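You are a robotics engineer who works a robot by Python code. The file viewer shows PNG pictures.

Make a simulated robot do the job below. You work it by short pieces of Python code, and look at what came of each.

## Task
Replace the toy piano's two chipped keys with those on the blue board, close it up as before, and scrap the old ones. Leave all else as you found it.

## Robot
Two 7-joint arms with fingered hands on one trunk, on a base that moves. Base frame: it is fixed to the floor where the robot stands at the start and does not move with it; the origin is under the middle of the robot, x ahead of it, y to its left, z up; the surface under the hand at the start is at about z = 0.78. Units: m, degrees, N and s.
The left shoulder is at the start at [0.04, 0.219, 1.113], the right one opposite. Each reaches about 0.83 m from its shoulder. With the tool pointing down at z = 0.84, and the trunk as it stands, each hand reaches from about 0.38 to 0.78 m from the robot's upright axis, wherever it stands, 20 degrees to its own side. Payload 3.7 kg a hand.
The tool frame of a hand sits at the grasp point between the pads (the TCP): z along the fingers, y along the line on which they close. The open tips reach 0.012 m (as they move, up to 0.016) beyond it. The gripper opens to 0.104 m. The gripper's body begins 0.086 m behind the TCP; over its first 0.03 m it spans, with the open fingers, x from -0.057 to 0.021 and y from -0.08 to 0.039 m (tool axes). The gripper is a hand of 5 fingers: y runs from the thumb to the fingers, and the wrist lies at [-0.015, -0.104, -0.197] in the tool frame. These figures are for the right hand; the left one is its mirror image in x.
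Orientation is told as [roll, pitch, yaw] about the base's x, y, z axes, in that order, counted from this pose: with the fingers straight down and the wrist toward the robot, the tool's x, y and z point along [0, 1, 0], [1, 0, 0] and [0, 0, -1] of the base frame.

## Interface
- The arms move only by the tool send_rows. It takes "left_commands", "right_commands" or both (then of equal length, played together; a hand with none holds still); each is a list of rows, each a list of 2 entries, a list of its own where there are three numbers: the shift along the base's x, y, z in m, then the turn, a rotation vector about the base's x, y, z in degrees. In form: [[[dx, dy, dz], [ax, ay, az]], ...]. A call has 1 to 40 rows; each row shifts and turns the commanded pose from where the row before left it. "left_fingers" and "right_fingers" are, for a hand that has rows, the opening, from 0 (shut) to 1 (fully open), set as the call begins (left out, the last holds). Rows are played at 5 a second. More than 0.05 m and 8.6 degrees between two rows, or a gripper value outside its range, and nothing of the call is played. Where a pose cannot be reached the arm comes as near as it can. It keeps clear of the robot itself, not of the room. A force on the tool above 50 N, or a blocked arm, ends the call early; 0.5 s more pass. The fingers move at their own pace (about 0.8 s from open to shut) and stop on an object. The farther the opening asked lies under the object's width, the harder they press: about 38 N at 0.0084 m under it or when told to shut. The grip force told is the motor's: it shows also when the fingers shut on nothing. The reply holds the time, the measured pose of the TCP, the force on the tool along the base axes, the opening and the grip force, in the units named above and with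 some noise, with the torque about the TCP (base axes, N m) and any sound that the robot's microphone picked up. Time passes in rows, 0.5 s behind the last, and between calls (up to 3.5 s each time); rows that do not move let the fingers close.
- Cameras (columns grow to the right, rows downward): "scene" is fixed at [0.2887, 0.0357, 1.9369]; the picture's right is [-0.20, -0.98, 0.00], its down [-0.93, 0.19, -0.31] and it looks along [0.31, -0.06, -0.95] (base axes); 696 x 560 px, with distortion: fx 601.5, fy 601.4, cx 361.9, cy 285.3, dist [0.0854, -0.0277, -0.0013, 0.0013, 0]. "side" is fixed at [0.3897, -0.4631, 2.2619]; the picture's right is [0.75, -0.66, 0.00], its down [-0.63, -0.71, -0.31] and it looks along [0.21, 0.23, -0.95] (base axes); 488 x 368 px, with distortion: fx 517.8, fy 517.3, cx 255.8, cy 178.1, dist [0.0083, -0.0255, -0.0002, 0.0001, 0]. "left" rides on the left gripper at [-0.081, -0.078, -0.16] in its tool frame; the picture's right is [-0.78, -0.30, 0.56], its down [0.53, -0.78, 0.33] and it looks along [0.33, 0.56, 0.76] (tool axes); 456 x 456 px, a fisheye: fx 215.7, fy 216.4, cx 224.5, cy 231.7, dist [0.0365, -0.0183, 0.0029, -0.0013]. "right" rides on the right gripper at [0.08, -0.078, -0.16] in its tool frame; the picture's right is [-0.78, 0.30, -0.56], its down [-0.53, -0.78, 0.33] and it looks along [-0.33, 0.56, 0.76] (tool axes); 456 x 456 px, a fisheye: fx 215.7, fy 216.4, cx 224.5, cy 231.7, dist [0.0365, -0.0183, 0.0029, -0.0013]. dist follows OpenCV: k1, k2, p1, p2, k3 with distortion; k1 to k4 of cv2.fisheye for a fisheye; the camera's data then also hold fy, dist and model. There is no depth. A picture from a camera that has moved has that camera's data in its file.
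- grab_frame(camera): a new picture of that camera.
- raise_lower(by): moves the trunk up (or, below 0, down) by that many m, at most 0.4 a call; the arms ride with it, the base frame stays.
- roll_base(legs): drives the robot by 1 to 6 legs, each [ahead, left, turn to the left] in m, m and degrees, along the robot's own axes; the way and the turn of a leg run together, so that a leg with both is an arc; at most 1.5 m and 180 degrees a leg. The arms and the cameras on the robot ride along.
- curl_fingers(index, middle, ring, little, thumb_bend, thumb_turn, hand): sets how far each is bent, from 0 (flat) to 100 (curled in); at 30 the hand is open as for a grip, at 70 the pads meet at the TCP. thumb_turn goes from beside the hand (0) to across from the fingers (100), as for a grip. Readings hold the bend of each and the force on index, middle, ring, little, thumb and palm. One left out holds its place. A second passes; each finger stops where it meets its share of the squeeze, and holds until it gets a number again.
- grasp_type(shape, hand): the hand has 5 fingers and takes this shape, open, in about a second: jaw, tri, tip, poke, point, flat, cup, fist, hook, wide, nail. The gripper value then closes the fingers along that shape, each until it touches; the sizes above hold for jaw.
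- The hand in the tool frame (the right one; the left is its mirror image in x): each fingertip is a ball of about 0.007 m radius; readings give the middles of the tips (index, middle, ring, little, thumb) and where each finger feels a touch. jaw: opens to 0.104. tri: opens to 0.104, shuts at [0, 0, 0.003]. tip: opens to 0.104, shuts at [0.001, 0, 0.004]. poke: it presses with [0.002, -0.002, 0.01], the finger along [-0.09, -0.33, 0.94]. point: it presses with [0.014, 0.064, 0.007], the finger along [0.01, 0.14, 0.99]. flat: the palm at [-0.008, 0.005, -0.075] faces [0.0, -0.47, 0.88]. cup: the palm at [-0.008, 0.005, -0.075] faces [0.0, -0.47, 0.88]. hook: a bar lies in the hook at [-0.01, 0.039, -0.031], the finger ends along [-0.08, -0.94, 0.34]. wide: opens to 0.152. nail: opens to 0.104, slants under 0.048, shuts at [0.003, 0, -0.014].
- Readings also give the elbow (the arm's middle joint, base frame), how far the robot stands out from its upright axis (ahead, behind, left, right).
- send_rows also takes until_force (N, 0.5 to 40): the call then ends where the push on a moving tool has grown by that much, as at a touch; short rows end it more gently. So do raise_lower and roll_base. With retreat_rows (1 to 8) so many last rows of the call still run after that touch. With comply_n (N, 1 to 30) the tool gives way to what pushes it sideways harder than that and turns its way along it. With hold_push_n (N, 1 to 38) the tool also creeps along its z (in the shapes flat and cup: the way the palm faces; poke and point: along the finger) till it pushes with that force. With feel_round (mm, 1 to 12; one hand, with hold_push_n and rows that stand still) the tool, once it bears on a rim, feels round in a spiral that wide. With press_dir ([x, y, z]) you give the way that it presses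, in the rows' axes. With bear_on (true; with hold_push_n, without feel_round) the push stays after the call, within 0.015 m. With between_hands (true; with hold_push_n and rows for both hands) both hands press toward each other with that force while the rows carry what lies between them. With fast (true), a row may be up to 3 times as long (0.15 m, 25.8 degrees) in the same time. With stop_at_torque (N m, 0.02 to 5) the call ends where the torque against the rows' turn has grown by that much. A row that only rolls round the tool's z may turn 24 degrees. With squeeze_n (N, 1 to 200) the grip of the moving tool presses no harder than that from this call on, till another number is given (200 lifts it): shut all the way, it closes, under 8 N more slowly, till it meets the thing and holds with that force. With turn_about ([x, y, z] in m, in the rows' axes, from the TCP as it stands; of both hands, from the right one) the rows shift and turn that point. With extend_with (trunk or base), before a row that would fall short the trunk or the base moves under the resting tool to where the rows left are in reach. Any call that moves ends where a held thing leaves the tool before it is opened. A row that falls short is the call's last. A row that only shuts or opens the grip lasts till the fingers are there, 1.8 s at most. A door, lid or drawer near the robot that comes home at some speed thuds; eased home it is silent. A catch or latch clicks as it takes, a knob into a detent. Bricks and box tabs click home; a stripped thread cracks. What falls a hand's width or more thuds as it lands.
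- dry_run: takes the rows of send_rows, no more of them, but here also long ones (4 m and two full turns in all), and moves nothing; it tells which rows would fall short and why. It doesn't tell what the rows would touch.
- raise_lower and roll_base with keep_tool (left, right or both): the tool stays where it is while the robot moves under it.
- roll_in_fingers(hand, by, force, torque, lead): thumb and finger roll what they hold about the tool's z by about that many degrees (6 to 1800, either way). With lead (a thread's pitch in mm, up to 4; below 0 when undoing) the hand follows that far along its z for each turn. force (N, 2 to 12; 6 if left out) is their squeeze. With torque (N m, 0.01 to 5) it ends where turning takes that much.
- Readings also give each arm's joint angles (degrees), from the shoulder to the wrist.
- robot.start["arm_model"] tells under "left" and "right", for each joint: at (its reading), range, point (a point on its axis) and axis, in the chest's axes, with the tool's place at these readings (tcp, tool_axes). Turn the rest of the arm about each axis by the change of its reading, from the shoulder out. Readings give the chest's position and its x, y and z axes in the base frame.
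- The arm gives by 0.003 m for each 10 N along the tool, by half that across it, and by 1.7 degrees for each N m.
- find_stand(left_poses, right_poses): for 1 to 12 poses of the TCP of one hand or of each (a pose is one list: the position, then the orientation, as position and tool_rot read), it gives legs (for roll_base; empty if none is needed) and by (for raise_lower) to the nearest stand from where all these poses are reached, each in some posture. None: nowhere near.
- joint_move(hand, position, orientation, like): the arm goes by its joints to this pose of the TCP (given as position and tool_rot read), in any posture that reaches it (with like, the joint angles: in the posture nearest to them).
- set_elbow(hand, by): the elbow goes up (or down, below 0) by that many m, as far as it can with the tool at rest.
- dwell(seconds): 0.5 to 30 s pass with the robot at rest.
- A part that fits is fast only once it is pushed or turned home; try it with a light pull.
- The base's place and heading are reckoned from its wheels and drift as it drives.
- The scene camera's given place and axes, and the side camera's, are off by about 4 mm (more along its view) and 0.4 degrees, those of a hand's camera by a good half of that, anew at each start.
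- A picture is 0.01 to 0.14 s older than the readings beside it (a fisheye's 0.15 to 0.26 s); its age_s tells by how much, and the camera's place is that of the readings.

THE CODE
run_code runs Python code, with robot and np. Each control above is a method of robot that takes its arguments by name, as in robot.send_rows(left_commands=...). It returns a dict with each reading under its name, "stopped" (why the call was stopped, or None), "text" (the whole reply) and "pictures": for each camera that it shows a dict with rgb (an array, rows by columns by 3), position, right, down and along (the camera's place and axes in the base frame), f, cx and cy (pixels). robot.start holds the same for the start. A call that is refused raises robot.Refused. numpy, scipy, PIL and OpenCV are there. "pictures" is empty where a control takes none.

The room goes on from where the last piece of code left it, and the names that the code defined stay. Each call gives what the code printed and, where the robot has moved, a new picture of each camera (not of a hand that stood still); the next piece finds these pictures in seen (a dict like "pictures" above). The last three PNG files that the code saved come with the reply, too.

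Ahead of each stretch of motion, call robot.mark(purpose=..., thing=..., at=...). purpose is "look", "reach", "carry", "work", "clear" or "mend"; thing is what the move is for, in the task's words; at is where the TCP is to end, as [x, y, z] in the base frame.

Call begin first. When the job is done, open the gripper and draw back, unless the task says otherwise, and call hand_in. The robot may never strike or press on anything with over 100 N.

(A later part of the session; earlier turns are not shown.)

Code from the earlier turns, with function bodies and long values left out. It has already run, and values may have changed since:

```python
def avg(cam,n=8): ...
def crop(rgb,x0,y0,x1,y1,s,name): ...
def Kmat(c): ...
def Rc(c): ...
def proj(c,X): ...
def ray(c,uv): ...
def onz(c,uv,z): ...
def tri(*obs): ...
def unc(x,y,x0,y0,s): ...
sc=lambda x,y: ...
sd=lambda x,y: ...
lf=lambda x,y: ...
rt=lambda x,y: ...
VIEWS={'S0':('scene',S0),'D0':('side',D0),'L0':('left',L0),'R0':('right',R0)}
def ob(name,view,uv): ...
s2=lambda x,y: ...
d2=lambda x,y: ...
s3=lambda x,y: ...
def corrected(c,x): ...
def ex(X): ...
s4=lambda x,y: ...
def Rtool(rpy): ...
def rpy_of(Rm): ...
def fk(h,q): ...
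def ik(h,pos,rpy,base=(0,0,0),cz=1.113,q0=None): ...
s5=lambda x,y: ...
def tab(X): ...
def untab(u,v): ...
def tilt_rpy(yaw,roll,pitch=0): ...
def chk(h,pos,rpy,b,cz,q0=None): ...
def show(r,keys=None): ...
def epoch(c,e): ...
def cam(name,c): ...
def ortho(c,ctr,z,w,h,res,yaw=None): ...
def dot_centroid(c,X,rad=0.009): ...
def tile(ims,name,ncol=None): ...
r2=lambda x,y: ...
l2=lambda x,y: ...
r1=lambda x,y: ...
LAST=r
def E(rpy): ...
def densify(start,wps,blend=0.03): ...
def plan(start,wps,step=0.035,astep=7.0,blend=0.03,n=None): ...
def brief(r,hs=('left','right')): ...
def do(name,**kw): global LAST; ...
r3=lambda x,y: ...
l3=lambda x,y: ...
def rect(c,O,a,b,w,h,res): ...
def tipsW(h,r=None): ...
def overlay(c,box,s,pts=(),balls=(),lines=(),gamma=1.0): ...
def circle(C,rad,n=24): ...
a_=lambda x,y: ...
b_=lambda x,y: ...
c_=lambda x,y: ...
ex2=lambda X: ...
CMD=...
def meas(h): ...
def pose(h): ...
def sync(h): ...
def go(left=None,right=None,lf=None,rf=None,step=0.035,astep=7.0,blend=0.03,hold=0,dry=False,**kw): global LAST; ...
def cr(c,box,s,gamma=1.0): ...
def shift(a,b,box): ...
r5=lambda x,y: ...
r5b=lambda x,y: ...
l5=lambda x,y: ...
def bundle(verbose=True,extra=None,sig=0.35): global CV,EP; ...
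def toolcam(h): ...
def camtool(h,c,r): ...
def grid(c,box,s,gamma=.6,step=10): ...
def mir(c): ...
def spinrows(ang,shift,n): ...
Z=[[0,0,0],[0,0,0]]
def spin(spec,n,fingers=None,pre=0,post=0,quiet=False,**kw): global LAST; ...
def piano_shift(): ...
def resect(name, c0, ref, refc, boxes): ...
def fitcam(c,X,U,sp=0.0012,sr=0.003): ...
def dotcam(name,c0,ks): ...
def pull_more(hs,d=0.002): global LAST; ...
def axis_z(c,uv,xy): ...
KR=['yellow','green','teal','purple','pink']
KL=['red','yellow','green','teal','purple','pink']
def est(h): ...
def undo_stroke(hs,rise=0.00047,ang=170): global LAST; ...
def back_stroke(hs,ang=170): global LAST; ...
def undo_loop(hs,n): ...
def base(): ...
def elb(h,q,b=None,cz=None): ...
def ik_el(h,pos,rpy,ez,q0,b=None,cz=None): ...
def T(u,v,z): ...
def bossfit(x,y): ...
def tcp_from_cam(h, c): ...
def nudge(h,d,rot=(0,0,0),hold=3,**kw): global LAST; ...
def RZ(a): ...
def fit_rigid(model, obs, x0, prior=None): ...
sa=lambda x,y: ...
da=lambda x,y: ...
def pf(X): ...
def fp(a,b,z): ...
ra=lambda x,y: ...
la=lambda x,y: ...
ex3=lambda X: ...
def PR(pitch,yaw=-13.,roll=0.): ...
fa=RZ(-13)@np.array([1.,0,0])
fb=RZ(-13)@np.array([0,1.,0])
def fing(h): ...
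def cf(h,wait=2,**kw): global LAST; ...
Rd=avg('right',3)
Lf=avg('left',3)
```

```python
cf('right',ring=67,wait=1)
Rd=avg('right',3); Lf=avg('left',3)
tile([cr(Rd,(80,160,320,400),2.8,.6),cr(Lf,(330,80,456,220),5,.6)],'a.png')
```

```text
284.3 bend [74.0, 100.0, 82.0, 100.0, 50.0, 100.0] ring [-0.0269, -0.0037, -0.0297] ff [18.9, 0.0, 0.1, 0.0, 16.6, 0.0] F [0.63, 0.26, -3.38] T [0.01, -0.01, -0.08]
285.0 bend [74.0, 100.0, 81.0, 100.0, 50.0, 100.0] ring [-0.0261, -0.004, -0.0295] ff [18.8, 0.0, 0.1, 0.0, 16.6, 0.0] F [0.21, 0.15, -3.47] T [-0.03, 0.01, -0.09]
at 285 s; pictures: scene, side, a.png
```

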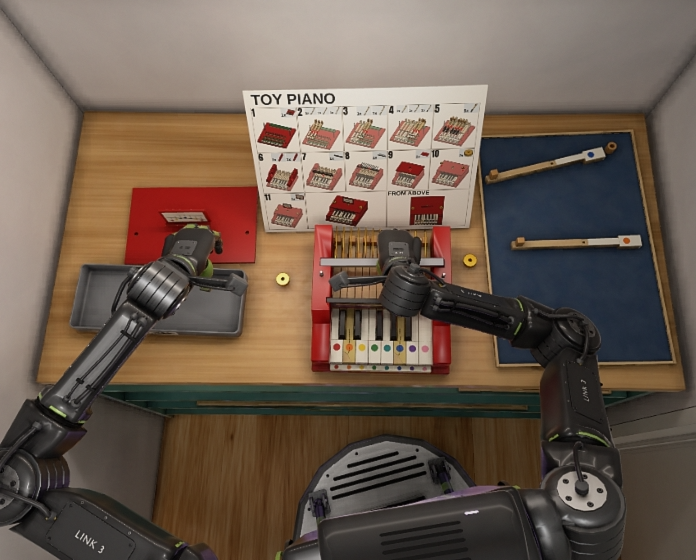

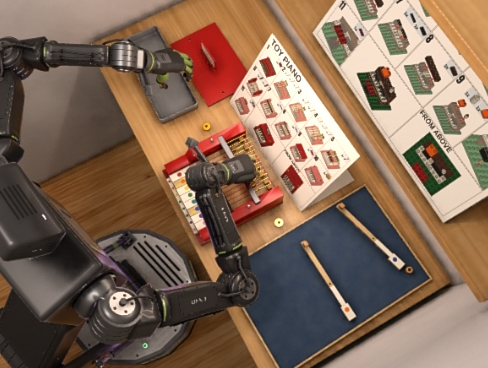

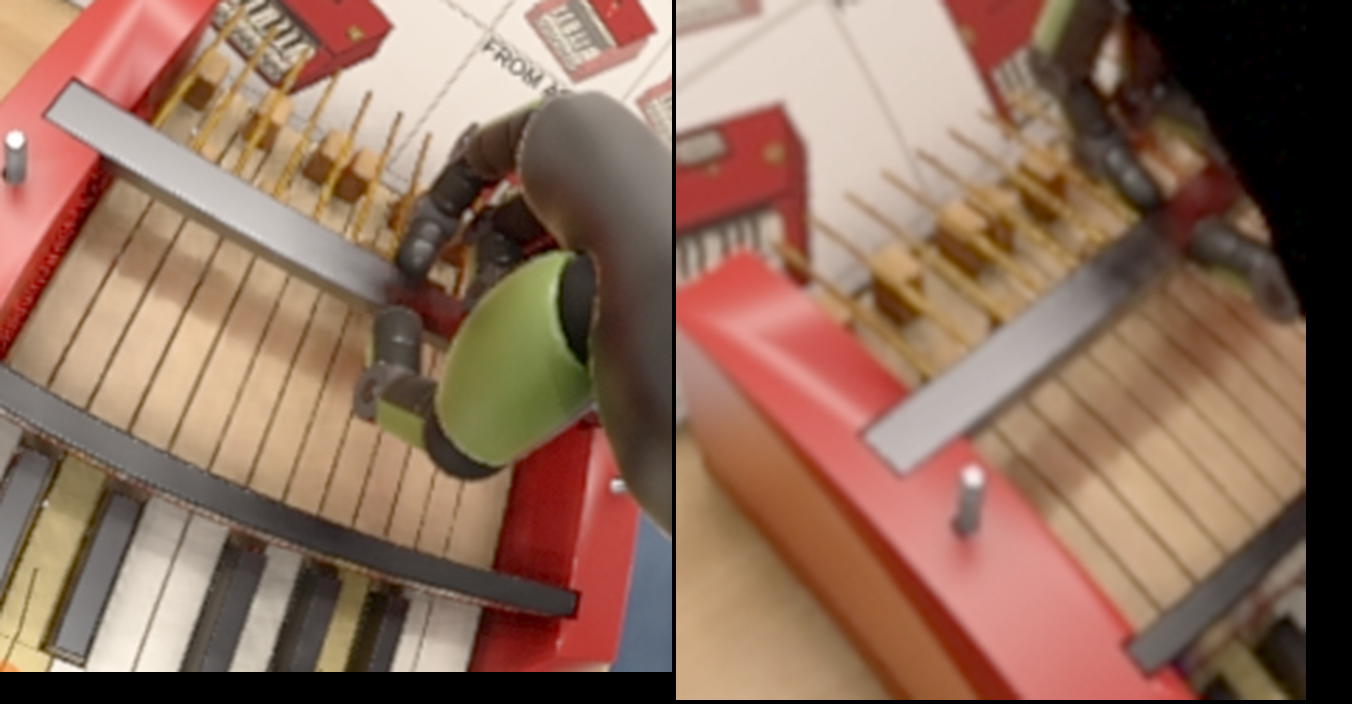

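```python
cf('right',ring=63,wait=1); print(LAST['right_touch'])
Rd=avg('right',3); Lf=avg('left',3)
tile([cr(Rd,(80,160,320,400),2.8,.6),cr(Lf,(330,80,456,220),5,.6)],'a.png')
```

```text
285.9 bend [74.0, 100.0, 76.0, 100.0, 50.0, 100.0] ring [-0.0269, 0.0036, -0.0194] ff [19.5, 0.0, 3.6, 0.0, 16.0, 0.0] F [0.07, -0.01, -3.06] T [-0.09, 0.01, -0.13]
[[0.0043, 0.0079, -0.0103], None, [-0.0309, 0.0055, -0.013], None, [0.0007, -0.0091, -0.0089]]
at 286 s; pictures: scene, side, a.png
```

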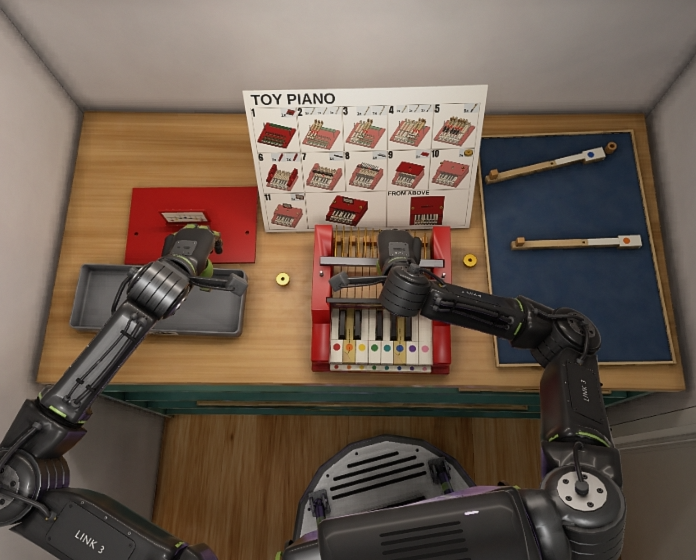

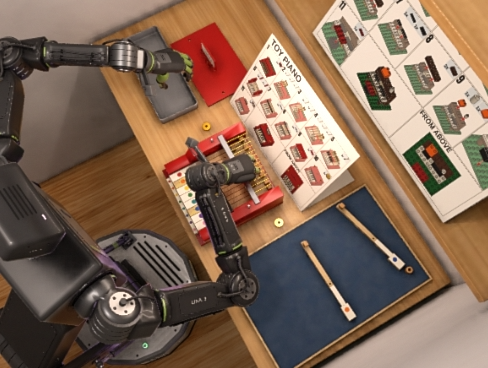

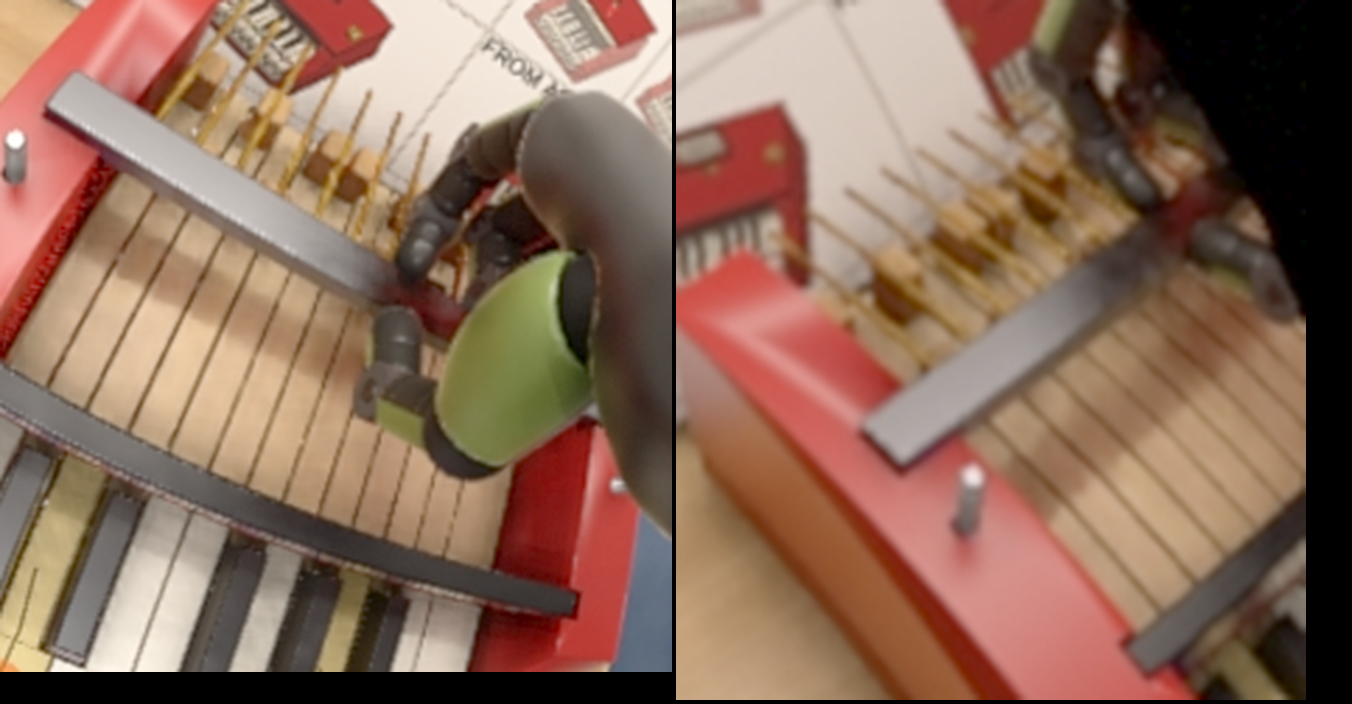

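```python
robot.mark(purpose="carry",thing="tine bar: lift out of its slots",at=fp(0.028,-0.005,0.895).tolist())
sync('right')
nudge('right',[0,0,0],rot=(0,0,-1.2),hold=3)
do('send_rows',right_commands=[[[0,0,0.003],[0,0,0]],[[0,0,0.005],[0,0,0]],[[0,0,0.005],[0,0,0]],Z,Z,Z],until_force=4)
Rd=avg('right',3); Lf=avg('left',3)
tile([cr(Rd,(80,160,320,400),2.8,.6),cr(Lf,(330,80,456,220),5,.6)],'a.png')
```

```text
286.8 None [0.669, -0.0788, 0.8614] [3.3, -3.0, -14.2] F [-0.18, -0.31, -1.53] T [-0.18, 0.04, -0.07] [17.4, 0.0, 6.5, 0.0, 15.3, 0.0]
t 288.5 stopped: None
  right [0.6689, -0.0782, 0.8722] [3.6, -3.1, -14.3] F [0.4, 0.4, -1.6] T [-0.18, 0.02, 0.05] gap 0.0107 grip 18.6 ff [14.7, 0.1, 6.1, 0.0, 15.8, 0.0]
    q [53.3, 25.3, -54.8, 110.9, 21.3, -104.0, 72.6] elbow(tab) [ 0.507 -0.219  0.95 ] chest z 1.1125
  >> left_mean force: [-0.05, -0.04, -0.22]
  >> right_mean force: [-0.52, 0.26, -2.27]
  >> right_touch: [[0.0002, 0.0067, -0.005], -, [-0.0219, 0.0013, -0.0058], -, [-0.0008, -0.0095, -0.006]]
  >> right joints allow a turn about the tool's z of: [90.0, -230.0]
at 289 s; pictures: scene, right, side, a.png
```

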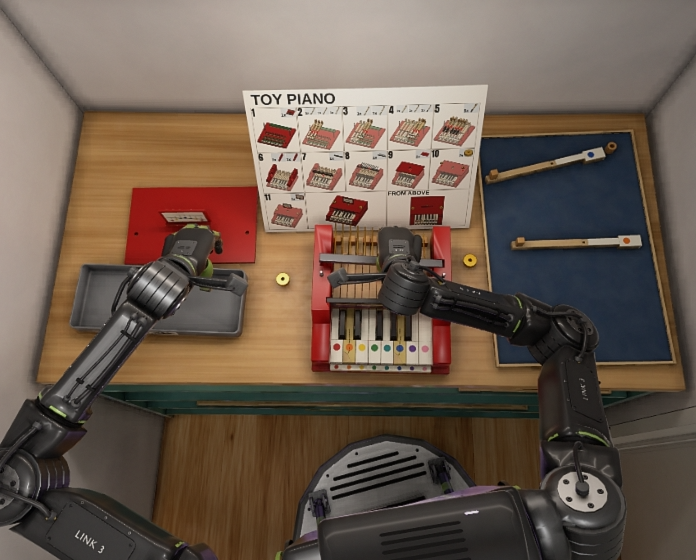

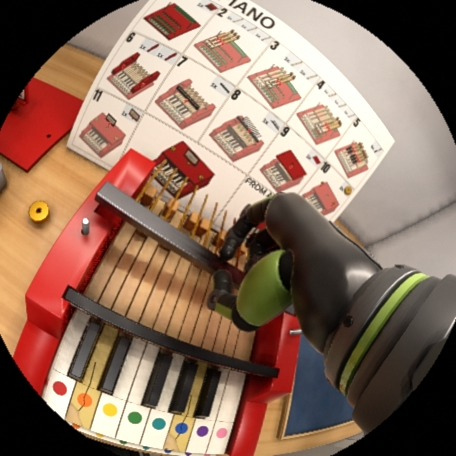

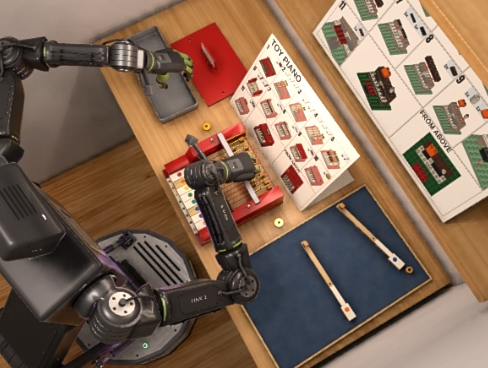

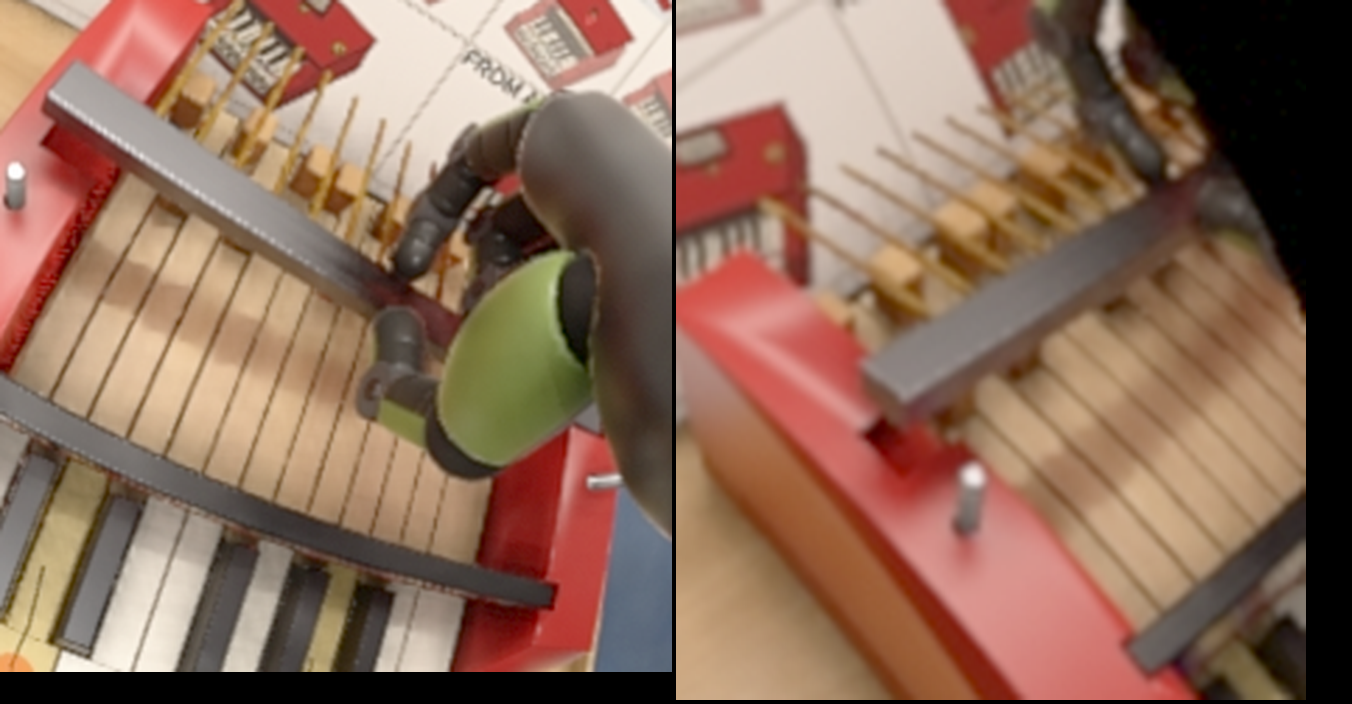

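```python
fing('right')
Sx=avg('scene',4); Dx=avg('side',4)
tile([grid(Rd,(195,225,265,315),8,.5),grid(Lf,(395,85,456,150),10,.5)],'a.png')
tile([cr(Sx,(305,220,465,310),6,.8),cr(Dx,(200,125,290,215),6,.8)],'b.png')
```

```text
tips [[0.005, 0.0123, -0.0105], [-0.0091, -0.0014, -0.0591], [-0.0271, 0.0059, -0.0124], [-0.0362, -0.0059, -0.0702], [0.0031, -0.0134, -0.0141]] [73.0, 100.0, 74.0, 100.0, 50.0, 100.0]
at 289 s; pictures: a.png, b.png
```

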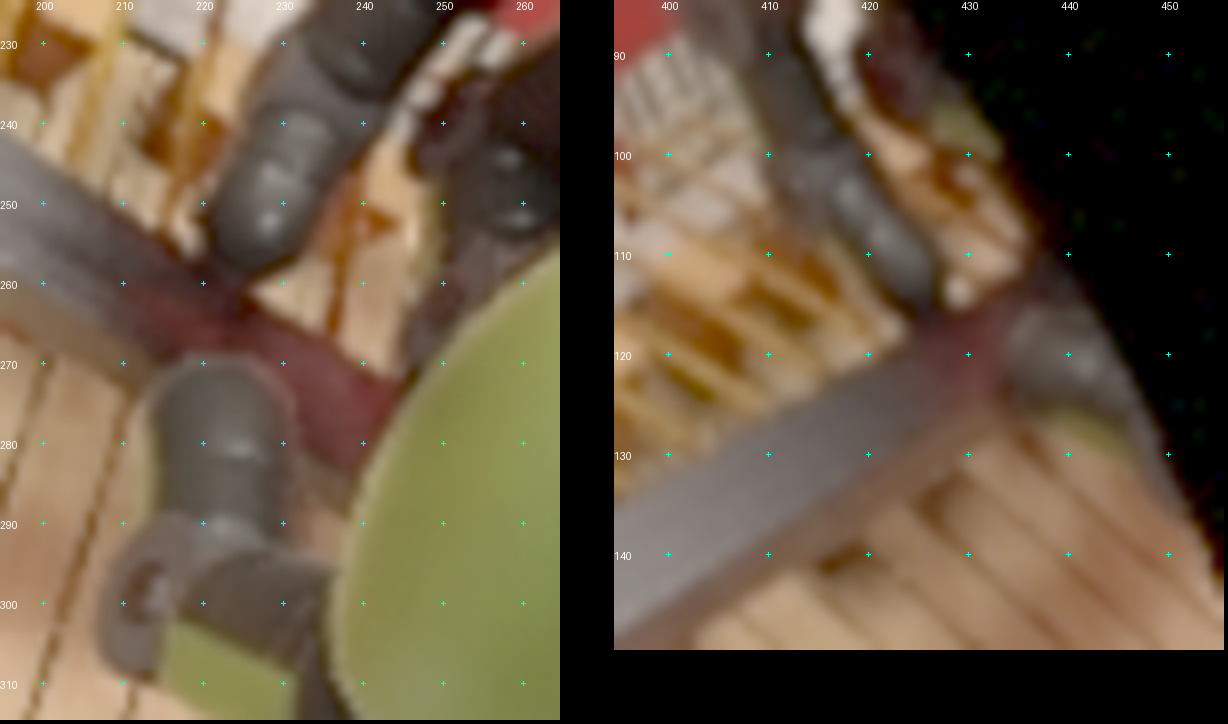

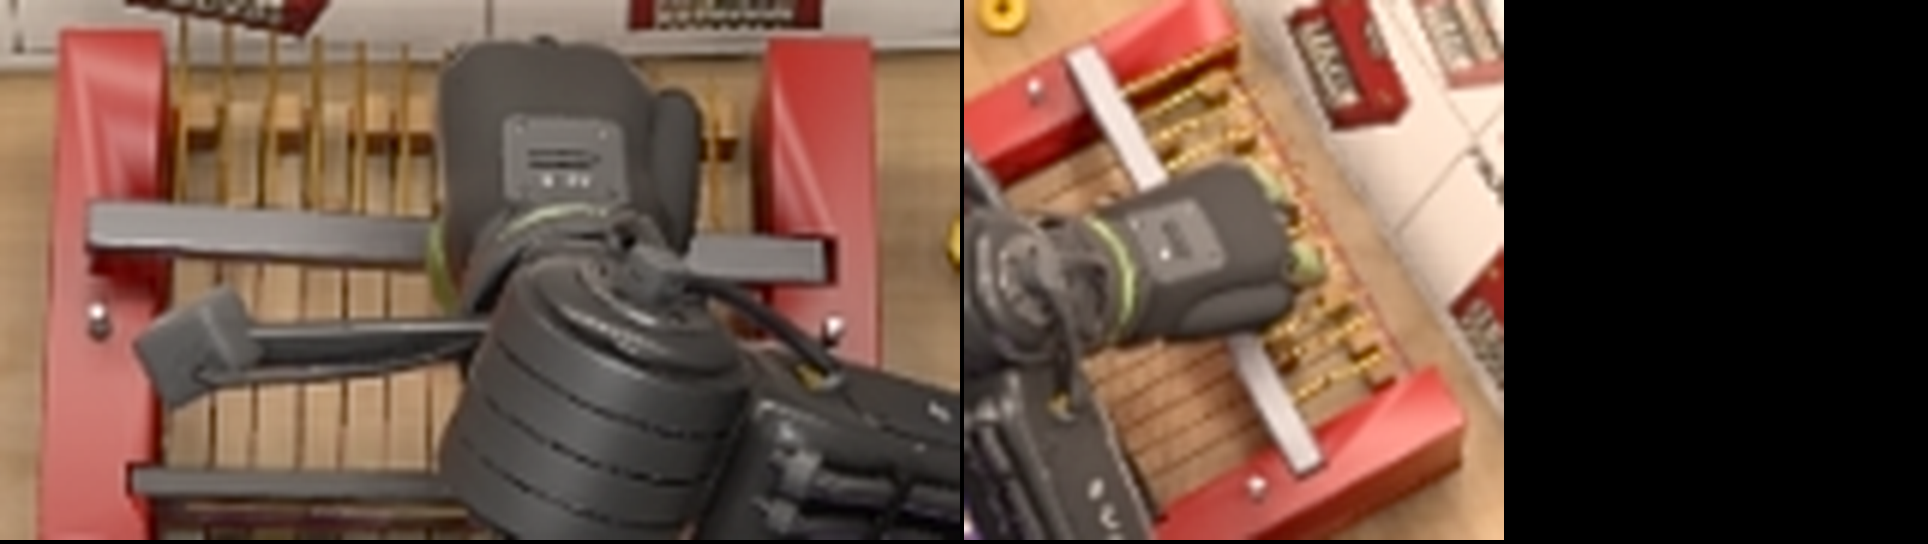

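```python
robot.mark(purpose="mend",thing="tine bar: set back for a deeper grip",at=fp(0.028,-0.006,0.86).tolist())
cf('right',ring=72,wait=0); print(LAST.get('right_touch'))
sync('right')
do('send_rows',right_commands=[[(-fb*0.0008+[0,0,-0.003]).tolist(),(-fa*1.7).tolist()],[(-fb*0.0007+[0,0,-0.003]).tolist(),(-fa*1.7).tolist()],Z,Z],turn_about=[0,0.002,0.008])
Rd=avg('right',3); Lf=avg('left',3)
tile([cr(Rd,(80,160,320,400),2.8,.6),cr(Lf,(330,80,456,220),5,.6)],'a.png')
```

```text
289.8 bend [76.0, 100.0, 73.0, 100.0, 100.0, 100.0] ring [-0.0272, 0.0023, -0.0059] ff [0.1, 0.0, 1.6, 0.0, 0.0, 0.0] F [-0.05, 0.07, -1.0] T [-0.01, 0.02, 0.04]
[None, None, [-0.0299, -0.0017, 0.0015], None, None]
t 291.1 stopped: None
  right [0.6669, -0.0782, 0.8716] [0.1, -3.4, -14.0] F [-3.9, 0.2, 8.0] T [-0.17, 0.06, -0.05] gap 0.0 grip 4.4 ff [0.0, 0.1, 8.7, 0.0, 0.0, 0.0]
    q [54.6, 24.1, -56.6, 109.3, 20.5, -106.1, 71.2] elbow(tab) [ 0.51  -0.215  0.949] chest z 1.1141
  >> left_mean force: [0.05, -0.3, 0.12]
  >> right_mean force: [-2.64, 0.47, 8.57]
  >> right_touch: [-, -, [-0.0237, -0.0029, 0.0016], -, -]
  >> right joints allow a turn about the tool's z of: [100.0, -230.0]
at 291 s; pictures: scene, right, side, a.png
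```

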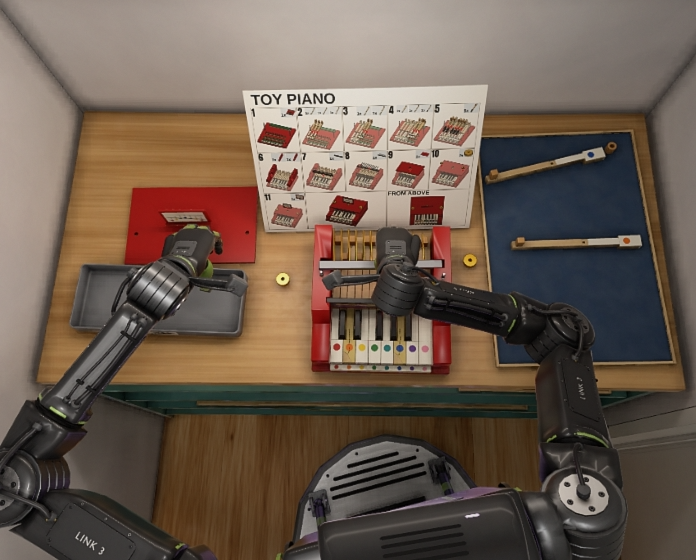

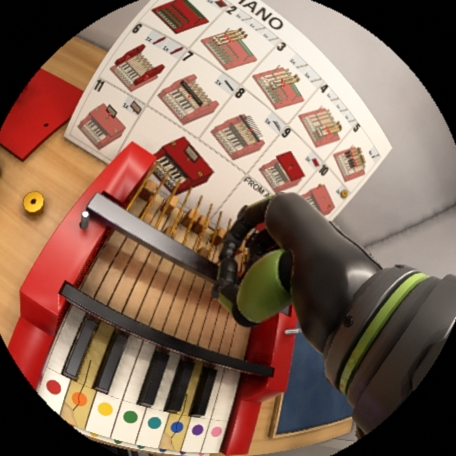

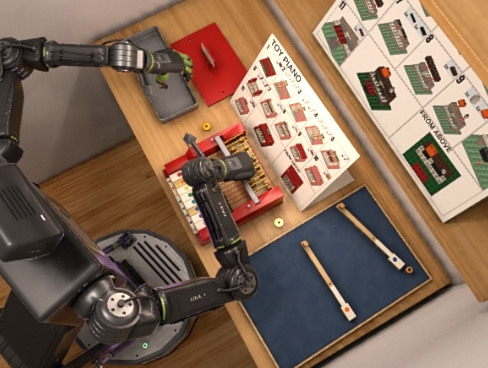

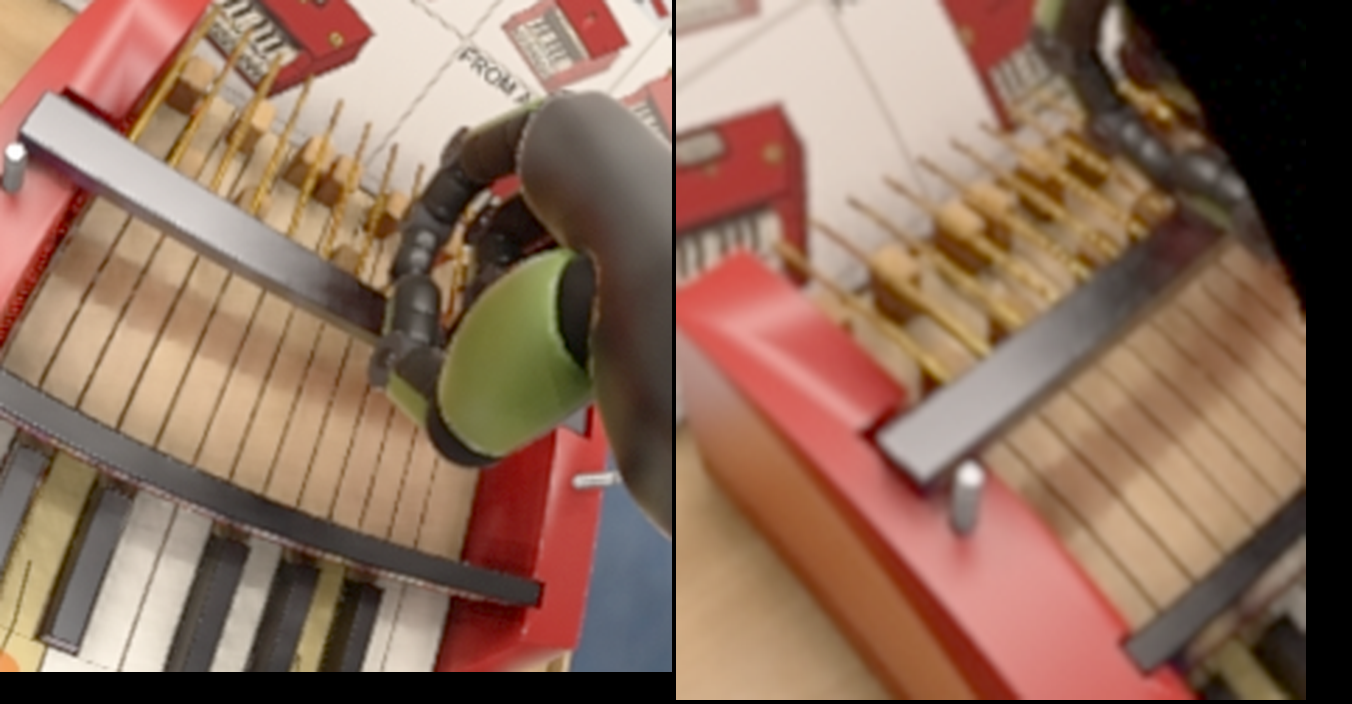

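```python
robot.mark(purpose="mend",thing="tine bar: let go and reach for it with both hands",at=fp(0.027,-0.073,0.90).tolist())
do('send_rows',right_commands=[[[0,0,0.012],[0,0,0]],[[0,0,0.02],[0,0,0]]])
CMD['right']=[est('right'),np.array(LAST['right_tool_rot'],float)]
RR=tilt_rpy(-13,15); RL=tilt_rpy(-13,-15)
print(RR,Rtool(RR)[:,2],Rtool(RL)[:,2])
do('grasp_type',shape='nail',hand='left')
go(right=[(fp(0.027,-0.073,0.895),RR)],left=[(fp(0.024,0.075,0.90),RL)],dry=True)
go(right=[(fp(0.027,-0.073,0.895),RR)],left=[(fp(0.024,0.075,0.90),RL)],lf=0.25,rf=0.25,squeeze_n=12)
fing('right'); fing('left')
VIEWS['R14']=('right',avg('right',5)); VIEWS['L14']=('left',avg('left',5)); Sx=avg('scene',4)
crop(VIEWS['R14'][1]['rgb'],20,100,340,420,4,'a.png'); crop(VIEWS['L14'][1]['rgb'],116,100,436,420,4,'b.png')
```

```text
t 292.2 stopped: None
  right [0.6673, -0.0783, 0.8985] [0.2, -3.3, -13.9] F [-0.7, 0.2, 0.1] T [0.01, 0.01, -0.01] gap 0.0 grip 0.1 ff [0.1, 0.0, 0.1, 0.0, 0.1, 0.0]
    q [57.1, 23.3, -54.4, 110.2, 22.7, -109.5, 70.1] elbow(tab) [ 0.518 -0.209  0.958] chest z 1.1141
  >> right joints allow a turn about the tool's z of: [100.0, -230.0]
[ 15.   0. -13.] [ 0.0582  0.2522 -0.9659] [-0.0582 -0.2522 -0.9659]
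t 293.1 stopped: None
  left [0.6952, 0.227, 0.9388] [-0.1, -0.4, -13.1] F [0.0, -0.3, 1.1] T [0.04, -0.01, 0.01] gap 0.0984 grip 0.1 ff [0.1, 0.0, 0.1, 0.0, 0.0, 0.0]
    q [89.2, 51.0, -84.6, 101.0, 68.3, -64.2, 38.3] elbow(tab) [0.271 0.536 1.114] chest z 1.1141
9 rows every row is in reach
left fingertips at the last pose, as now bent (base frame): [[0.738, -0.012, 0.897], [0.684, 0.024, 0.94], [0.684, 0.041, 0.943], [0.685, 0.054, 0.943], [0.625, 0.016, 0.897]]
right fingertips at the last pose, as now bent (base frame): [[0.661, -0.144, 0.912], [0.646, -0.167, 0.951], [0.65, -0.171, 0.892], [0.636, -0.194, 0.955], [0.649, -0.145, 0.916]]
t 296.0 stopped: None
  left [0.6823, 0.0026, 0.899] [-14.8, -0.3, -13.0] F [0.8, -0.5, 0.3] T [0.01, -0.03, -0.03] gap 0.0267 grip 0.1 ff [0.0, 0.1, 0.1, 0.0, 0.1, 0.0]
    q [81.7, 25.6, -84.3, 96.9, 57.2, -61.3, 65.7] elbow(tab) [0.376 0.447 1.074] chest z 1.1131
  right [0.6534, -0.1434, 0.8958] [14.8, 0.1, -13.0] F [0.0, -0.1, 0.2] T [-0.01, -0.02, 0.02] gap 0.026 grip 0.0 ff [0.0, 0.0, 0.0, 0.0, 0.0, 0.0]
    q [45.0, 40.2, -39.8, 120.3, 35.1, -94.0, 70.2] elbow(tab) [ 0.474 -0.309  0.949] chest z 1.1131
  >> left joints allow a turn about the tool's z of: [120.0, -130.0]
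  >> right joints allow a turn about the tool's z of: [100.0, -230.0]
    left meas-cmd mm [-0.1  0.3 -1. ] [ 0.2 -0.3  0. ]
    right meas-cmd mm [ 1.4 -0.8  0.8] [-0.2  0.1  0. ]
  tips [[0.0017, 0.0196, -0.0143], [-0.0092, -0.0029, -0.0473], [-0.0248, -0.0068, -0.0552], [-0.0363, -0.0089, -0.0612], [0.0019, -0.0206, -0.0141]] [71.0, 93.0, 95.0, 96.0, 50.0, 100.0]
  tips [[-0.0015, 0.0205, -0.014], [0.0096, -0.0032, -0.0469], [0.0254, -0.0073, -0.0549], [0.0361, -0.0082, -0.0606], [-0.0032, -0.0211, -0.0154]] [71.0, 93.0, 95.0, 96.0, 50.0, 100.0]
at 296 s; pictures: scene, right, left, side, a.png, b.png
```

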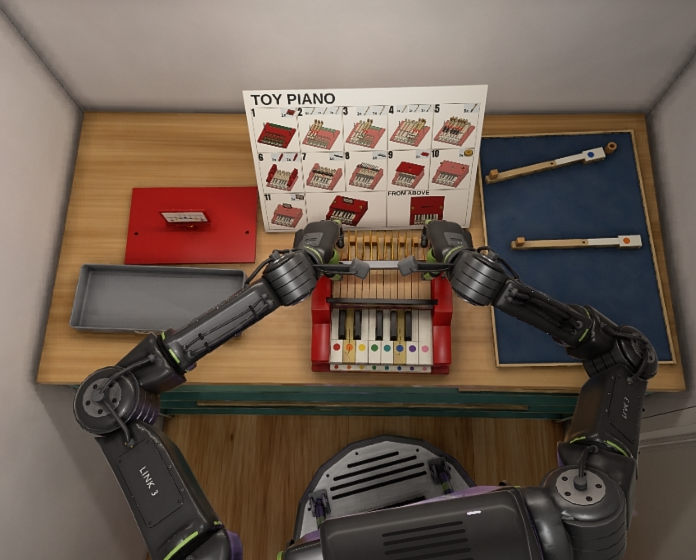

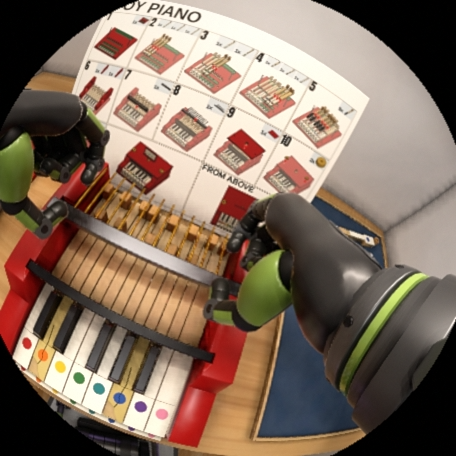

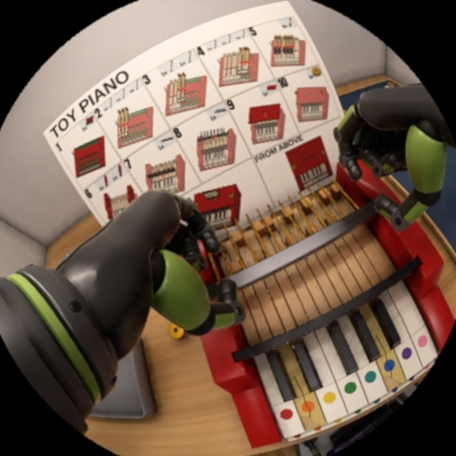

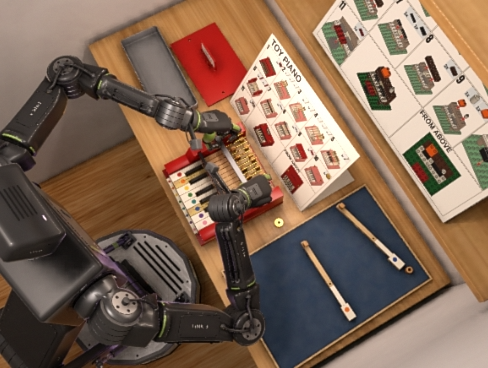

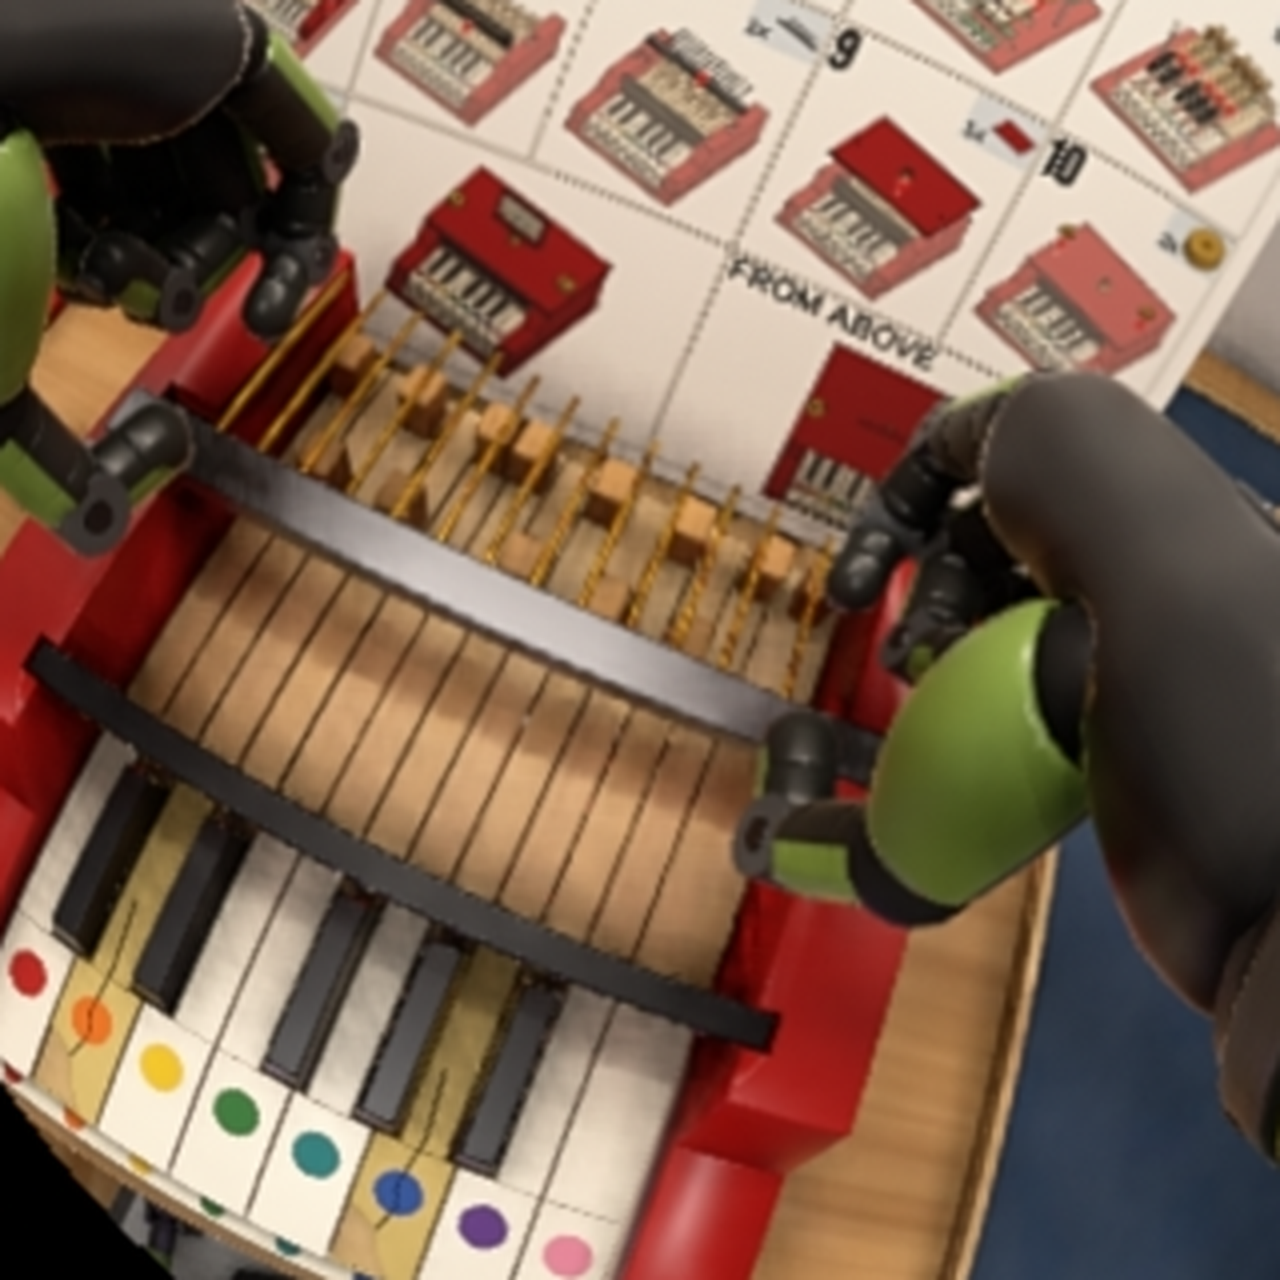

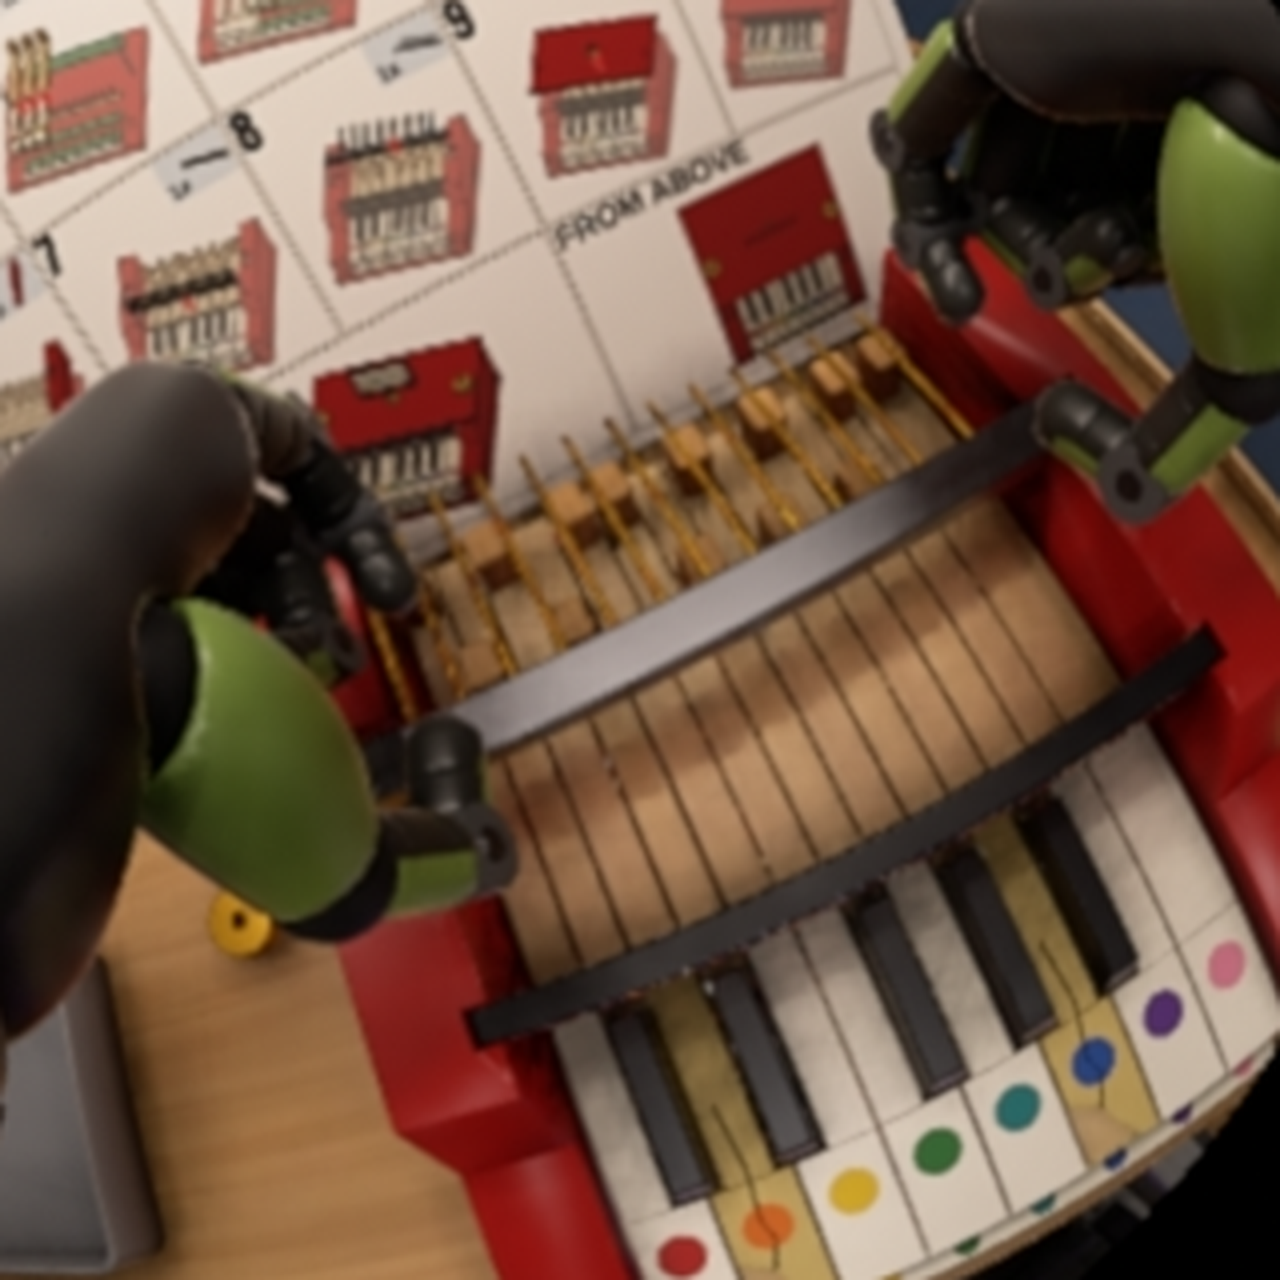

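```python
from PIL import Image
cR=VIEWS['R14']; cL=VIEWS['L14']
print(VIEWS['R14'][0], type(VIEWS['R14'][1]), VIEWS['R14'][1].keys())
cR=dotcam('right',VIEWS['R14'][1],KR); cL=dotcam('left',VIEWS['L14'][1],KL)
print(type(cR))
tile([cr(cR,(0,0,456,456),2),cr(cL,(0,0,456,456),2)],'a.png')
```

```text
right <class 'dict'> dict_keys(['position', 'right', 'down', 'along', 'f', 'cx', 'cy', 'fy', 'dist', 'model', 'age_s', 'rgb'])
<class 'dict'>
at 296 s; pictures: a.png
```

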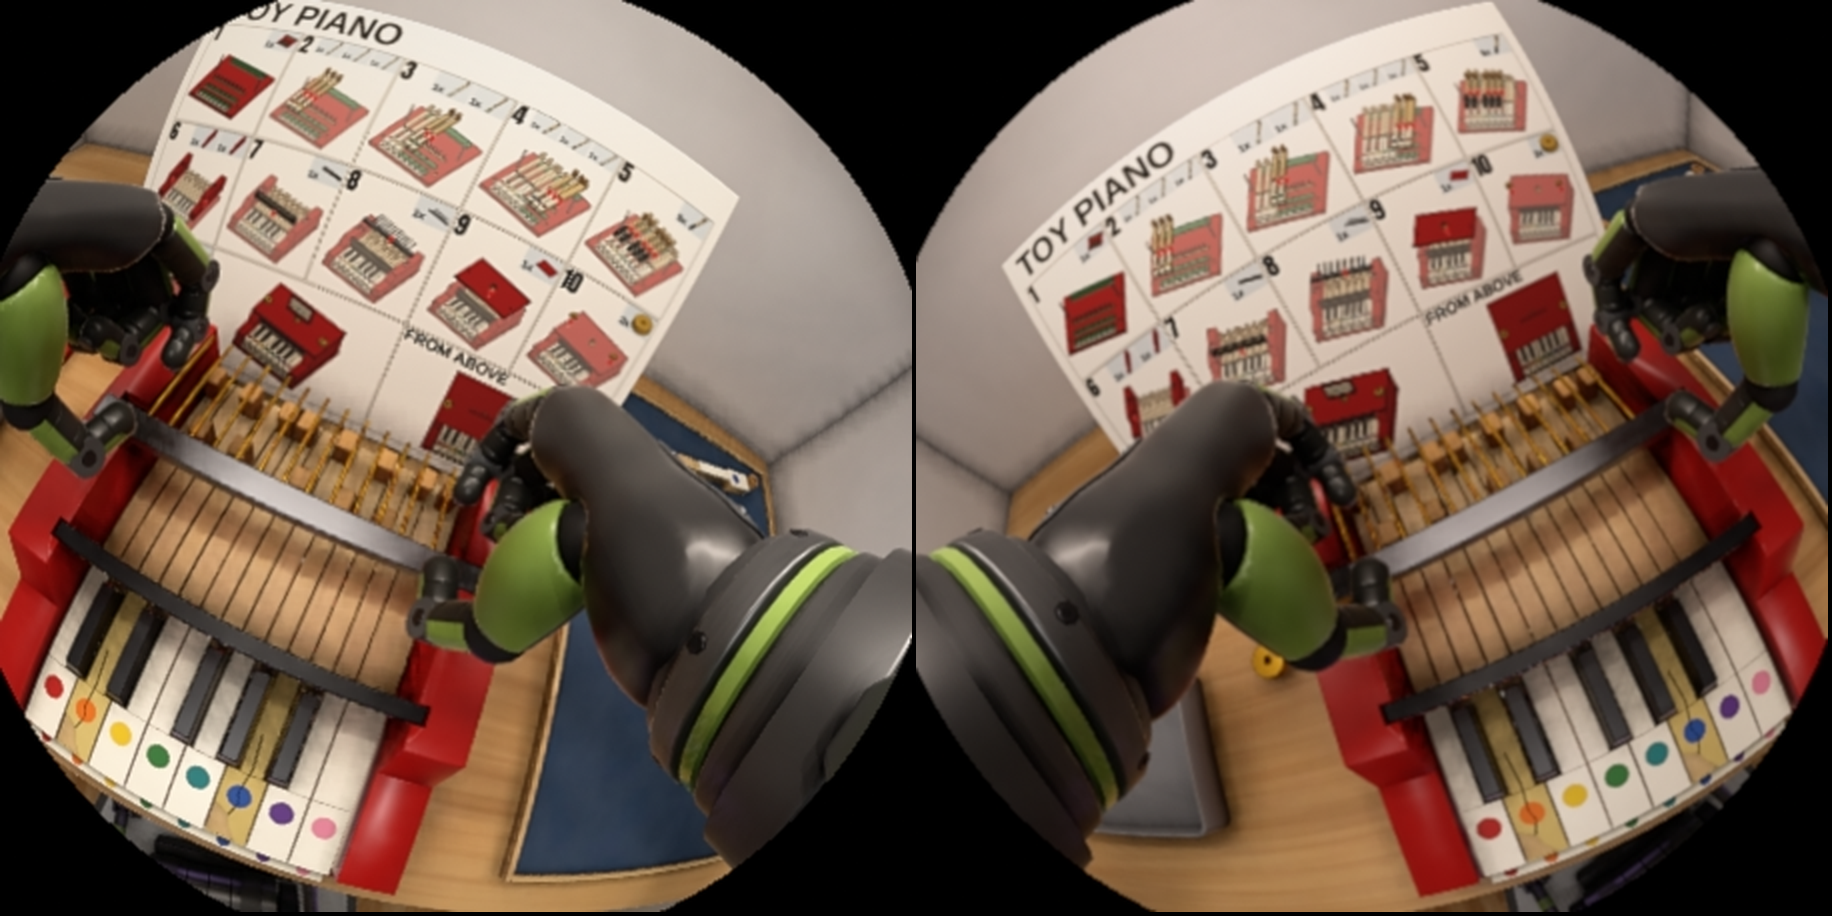

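```python
def barlines(da0=0,da1=0,dz0=0,dz1=0,db=0):
    # 0: right end, 1: left end
    A=fp(0.020+da0,-0.1137+db,0.8695+dz0);B=fp(0.0338+da0,-0.1137+db,0.8695+dz0)
    C=fp(0.0338+da1,0.1137+db,0.8695+dz1);D=fp(0.020+da1,0.1137+db,0.8695+dz1)
    return [(A,B),(B,C),(C,D),(D,A)]
L=barlines()
try:
    a=overlay(cR,(40,150,260,320),6,lines=L)
    b=overlay(cL,(200,160,420,330),6,lines=L)
    tile([a,b],'a.png',1)
except Exception as e:
    print(e)
```

```text
at 296 s; pictures: none, as the robot has not moved
```

View /tmp/a.png

```text
The path /tmp/a.png does not exist. Please provide a valid path.
```

```python
import os
print(os.getcwd(), a.shape,b.shape)
tile([a,b],'b1.png',1)
```

```text
/workdir/runs/start0 (1020, 1320, 3) (1020, 1320, 3)
at 296 s; pictures: none, as the robot has not moved
```

```python
Image.fromarray(a).save('b2.png'); Image.fromarray(b).save('b3.png')
```

```text
at 296 s; pictures: b2.png, b3.png
```

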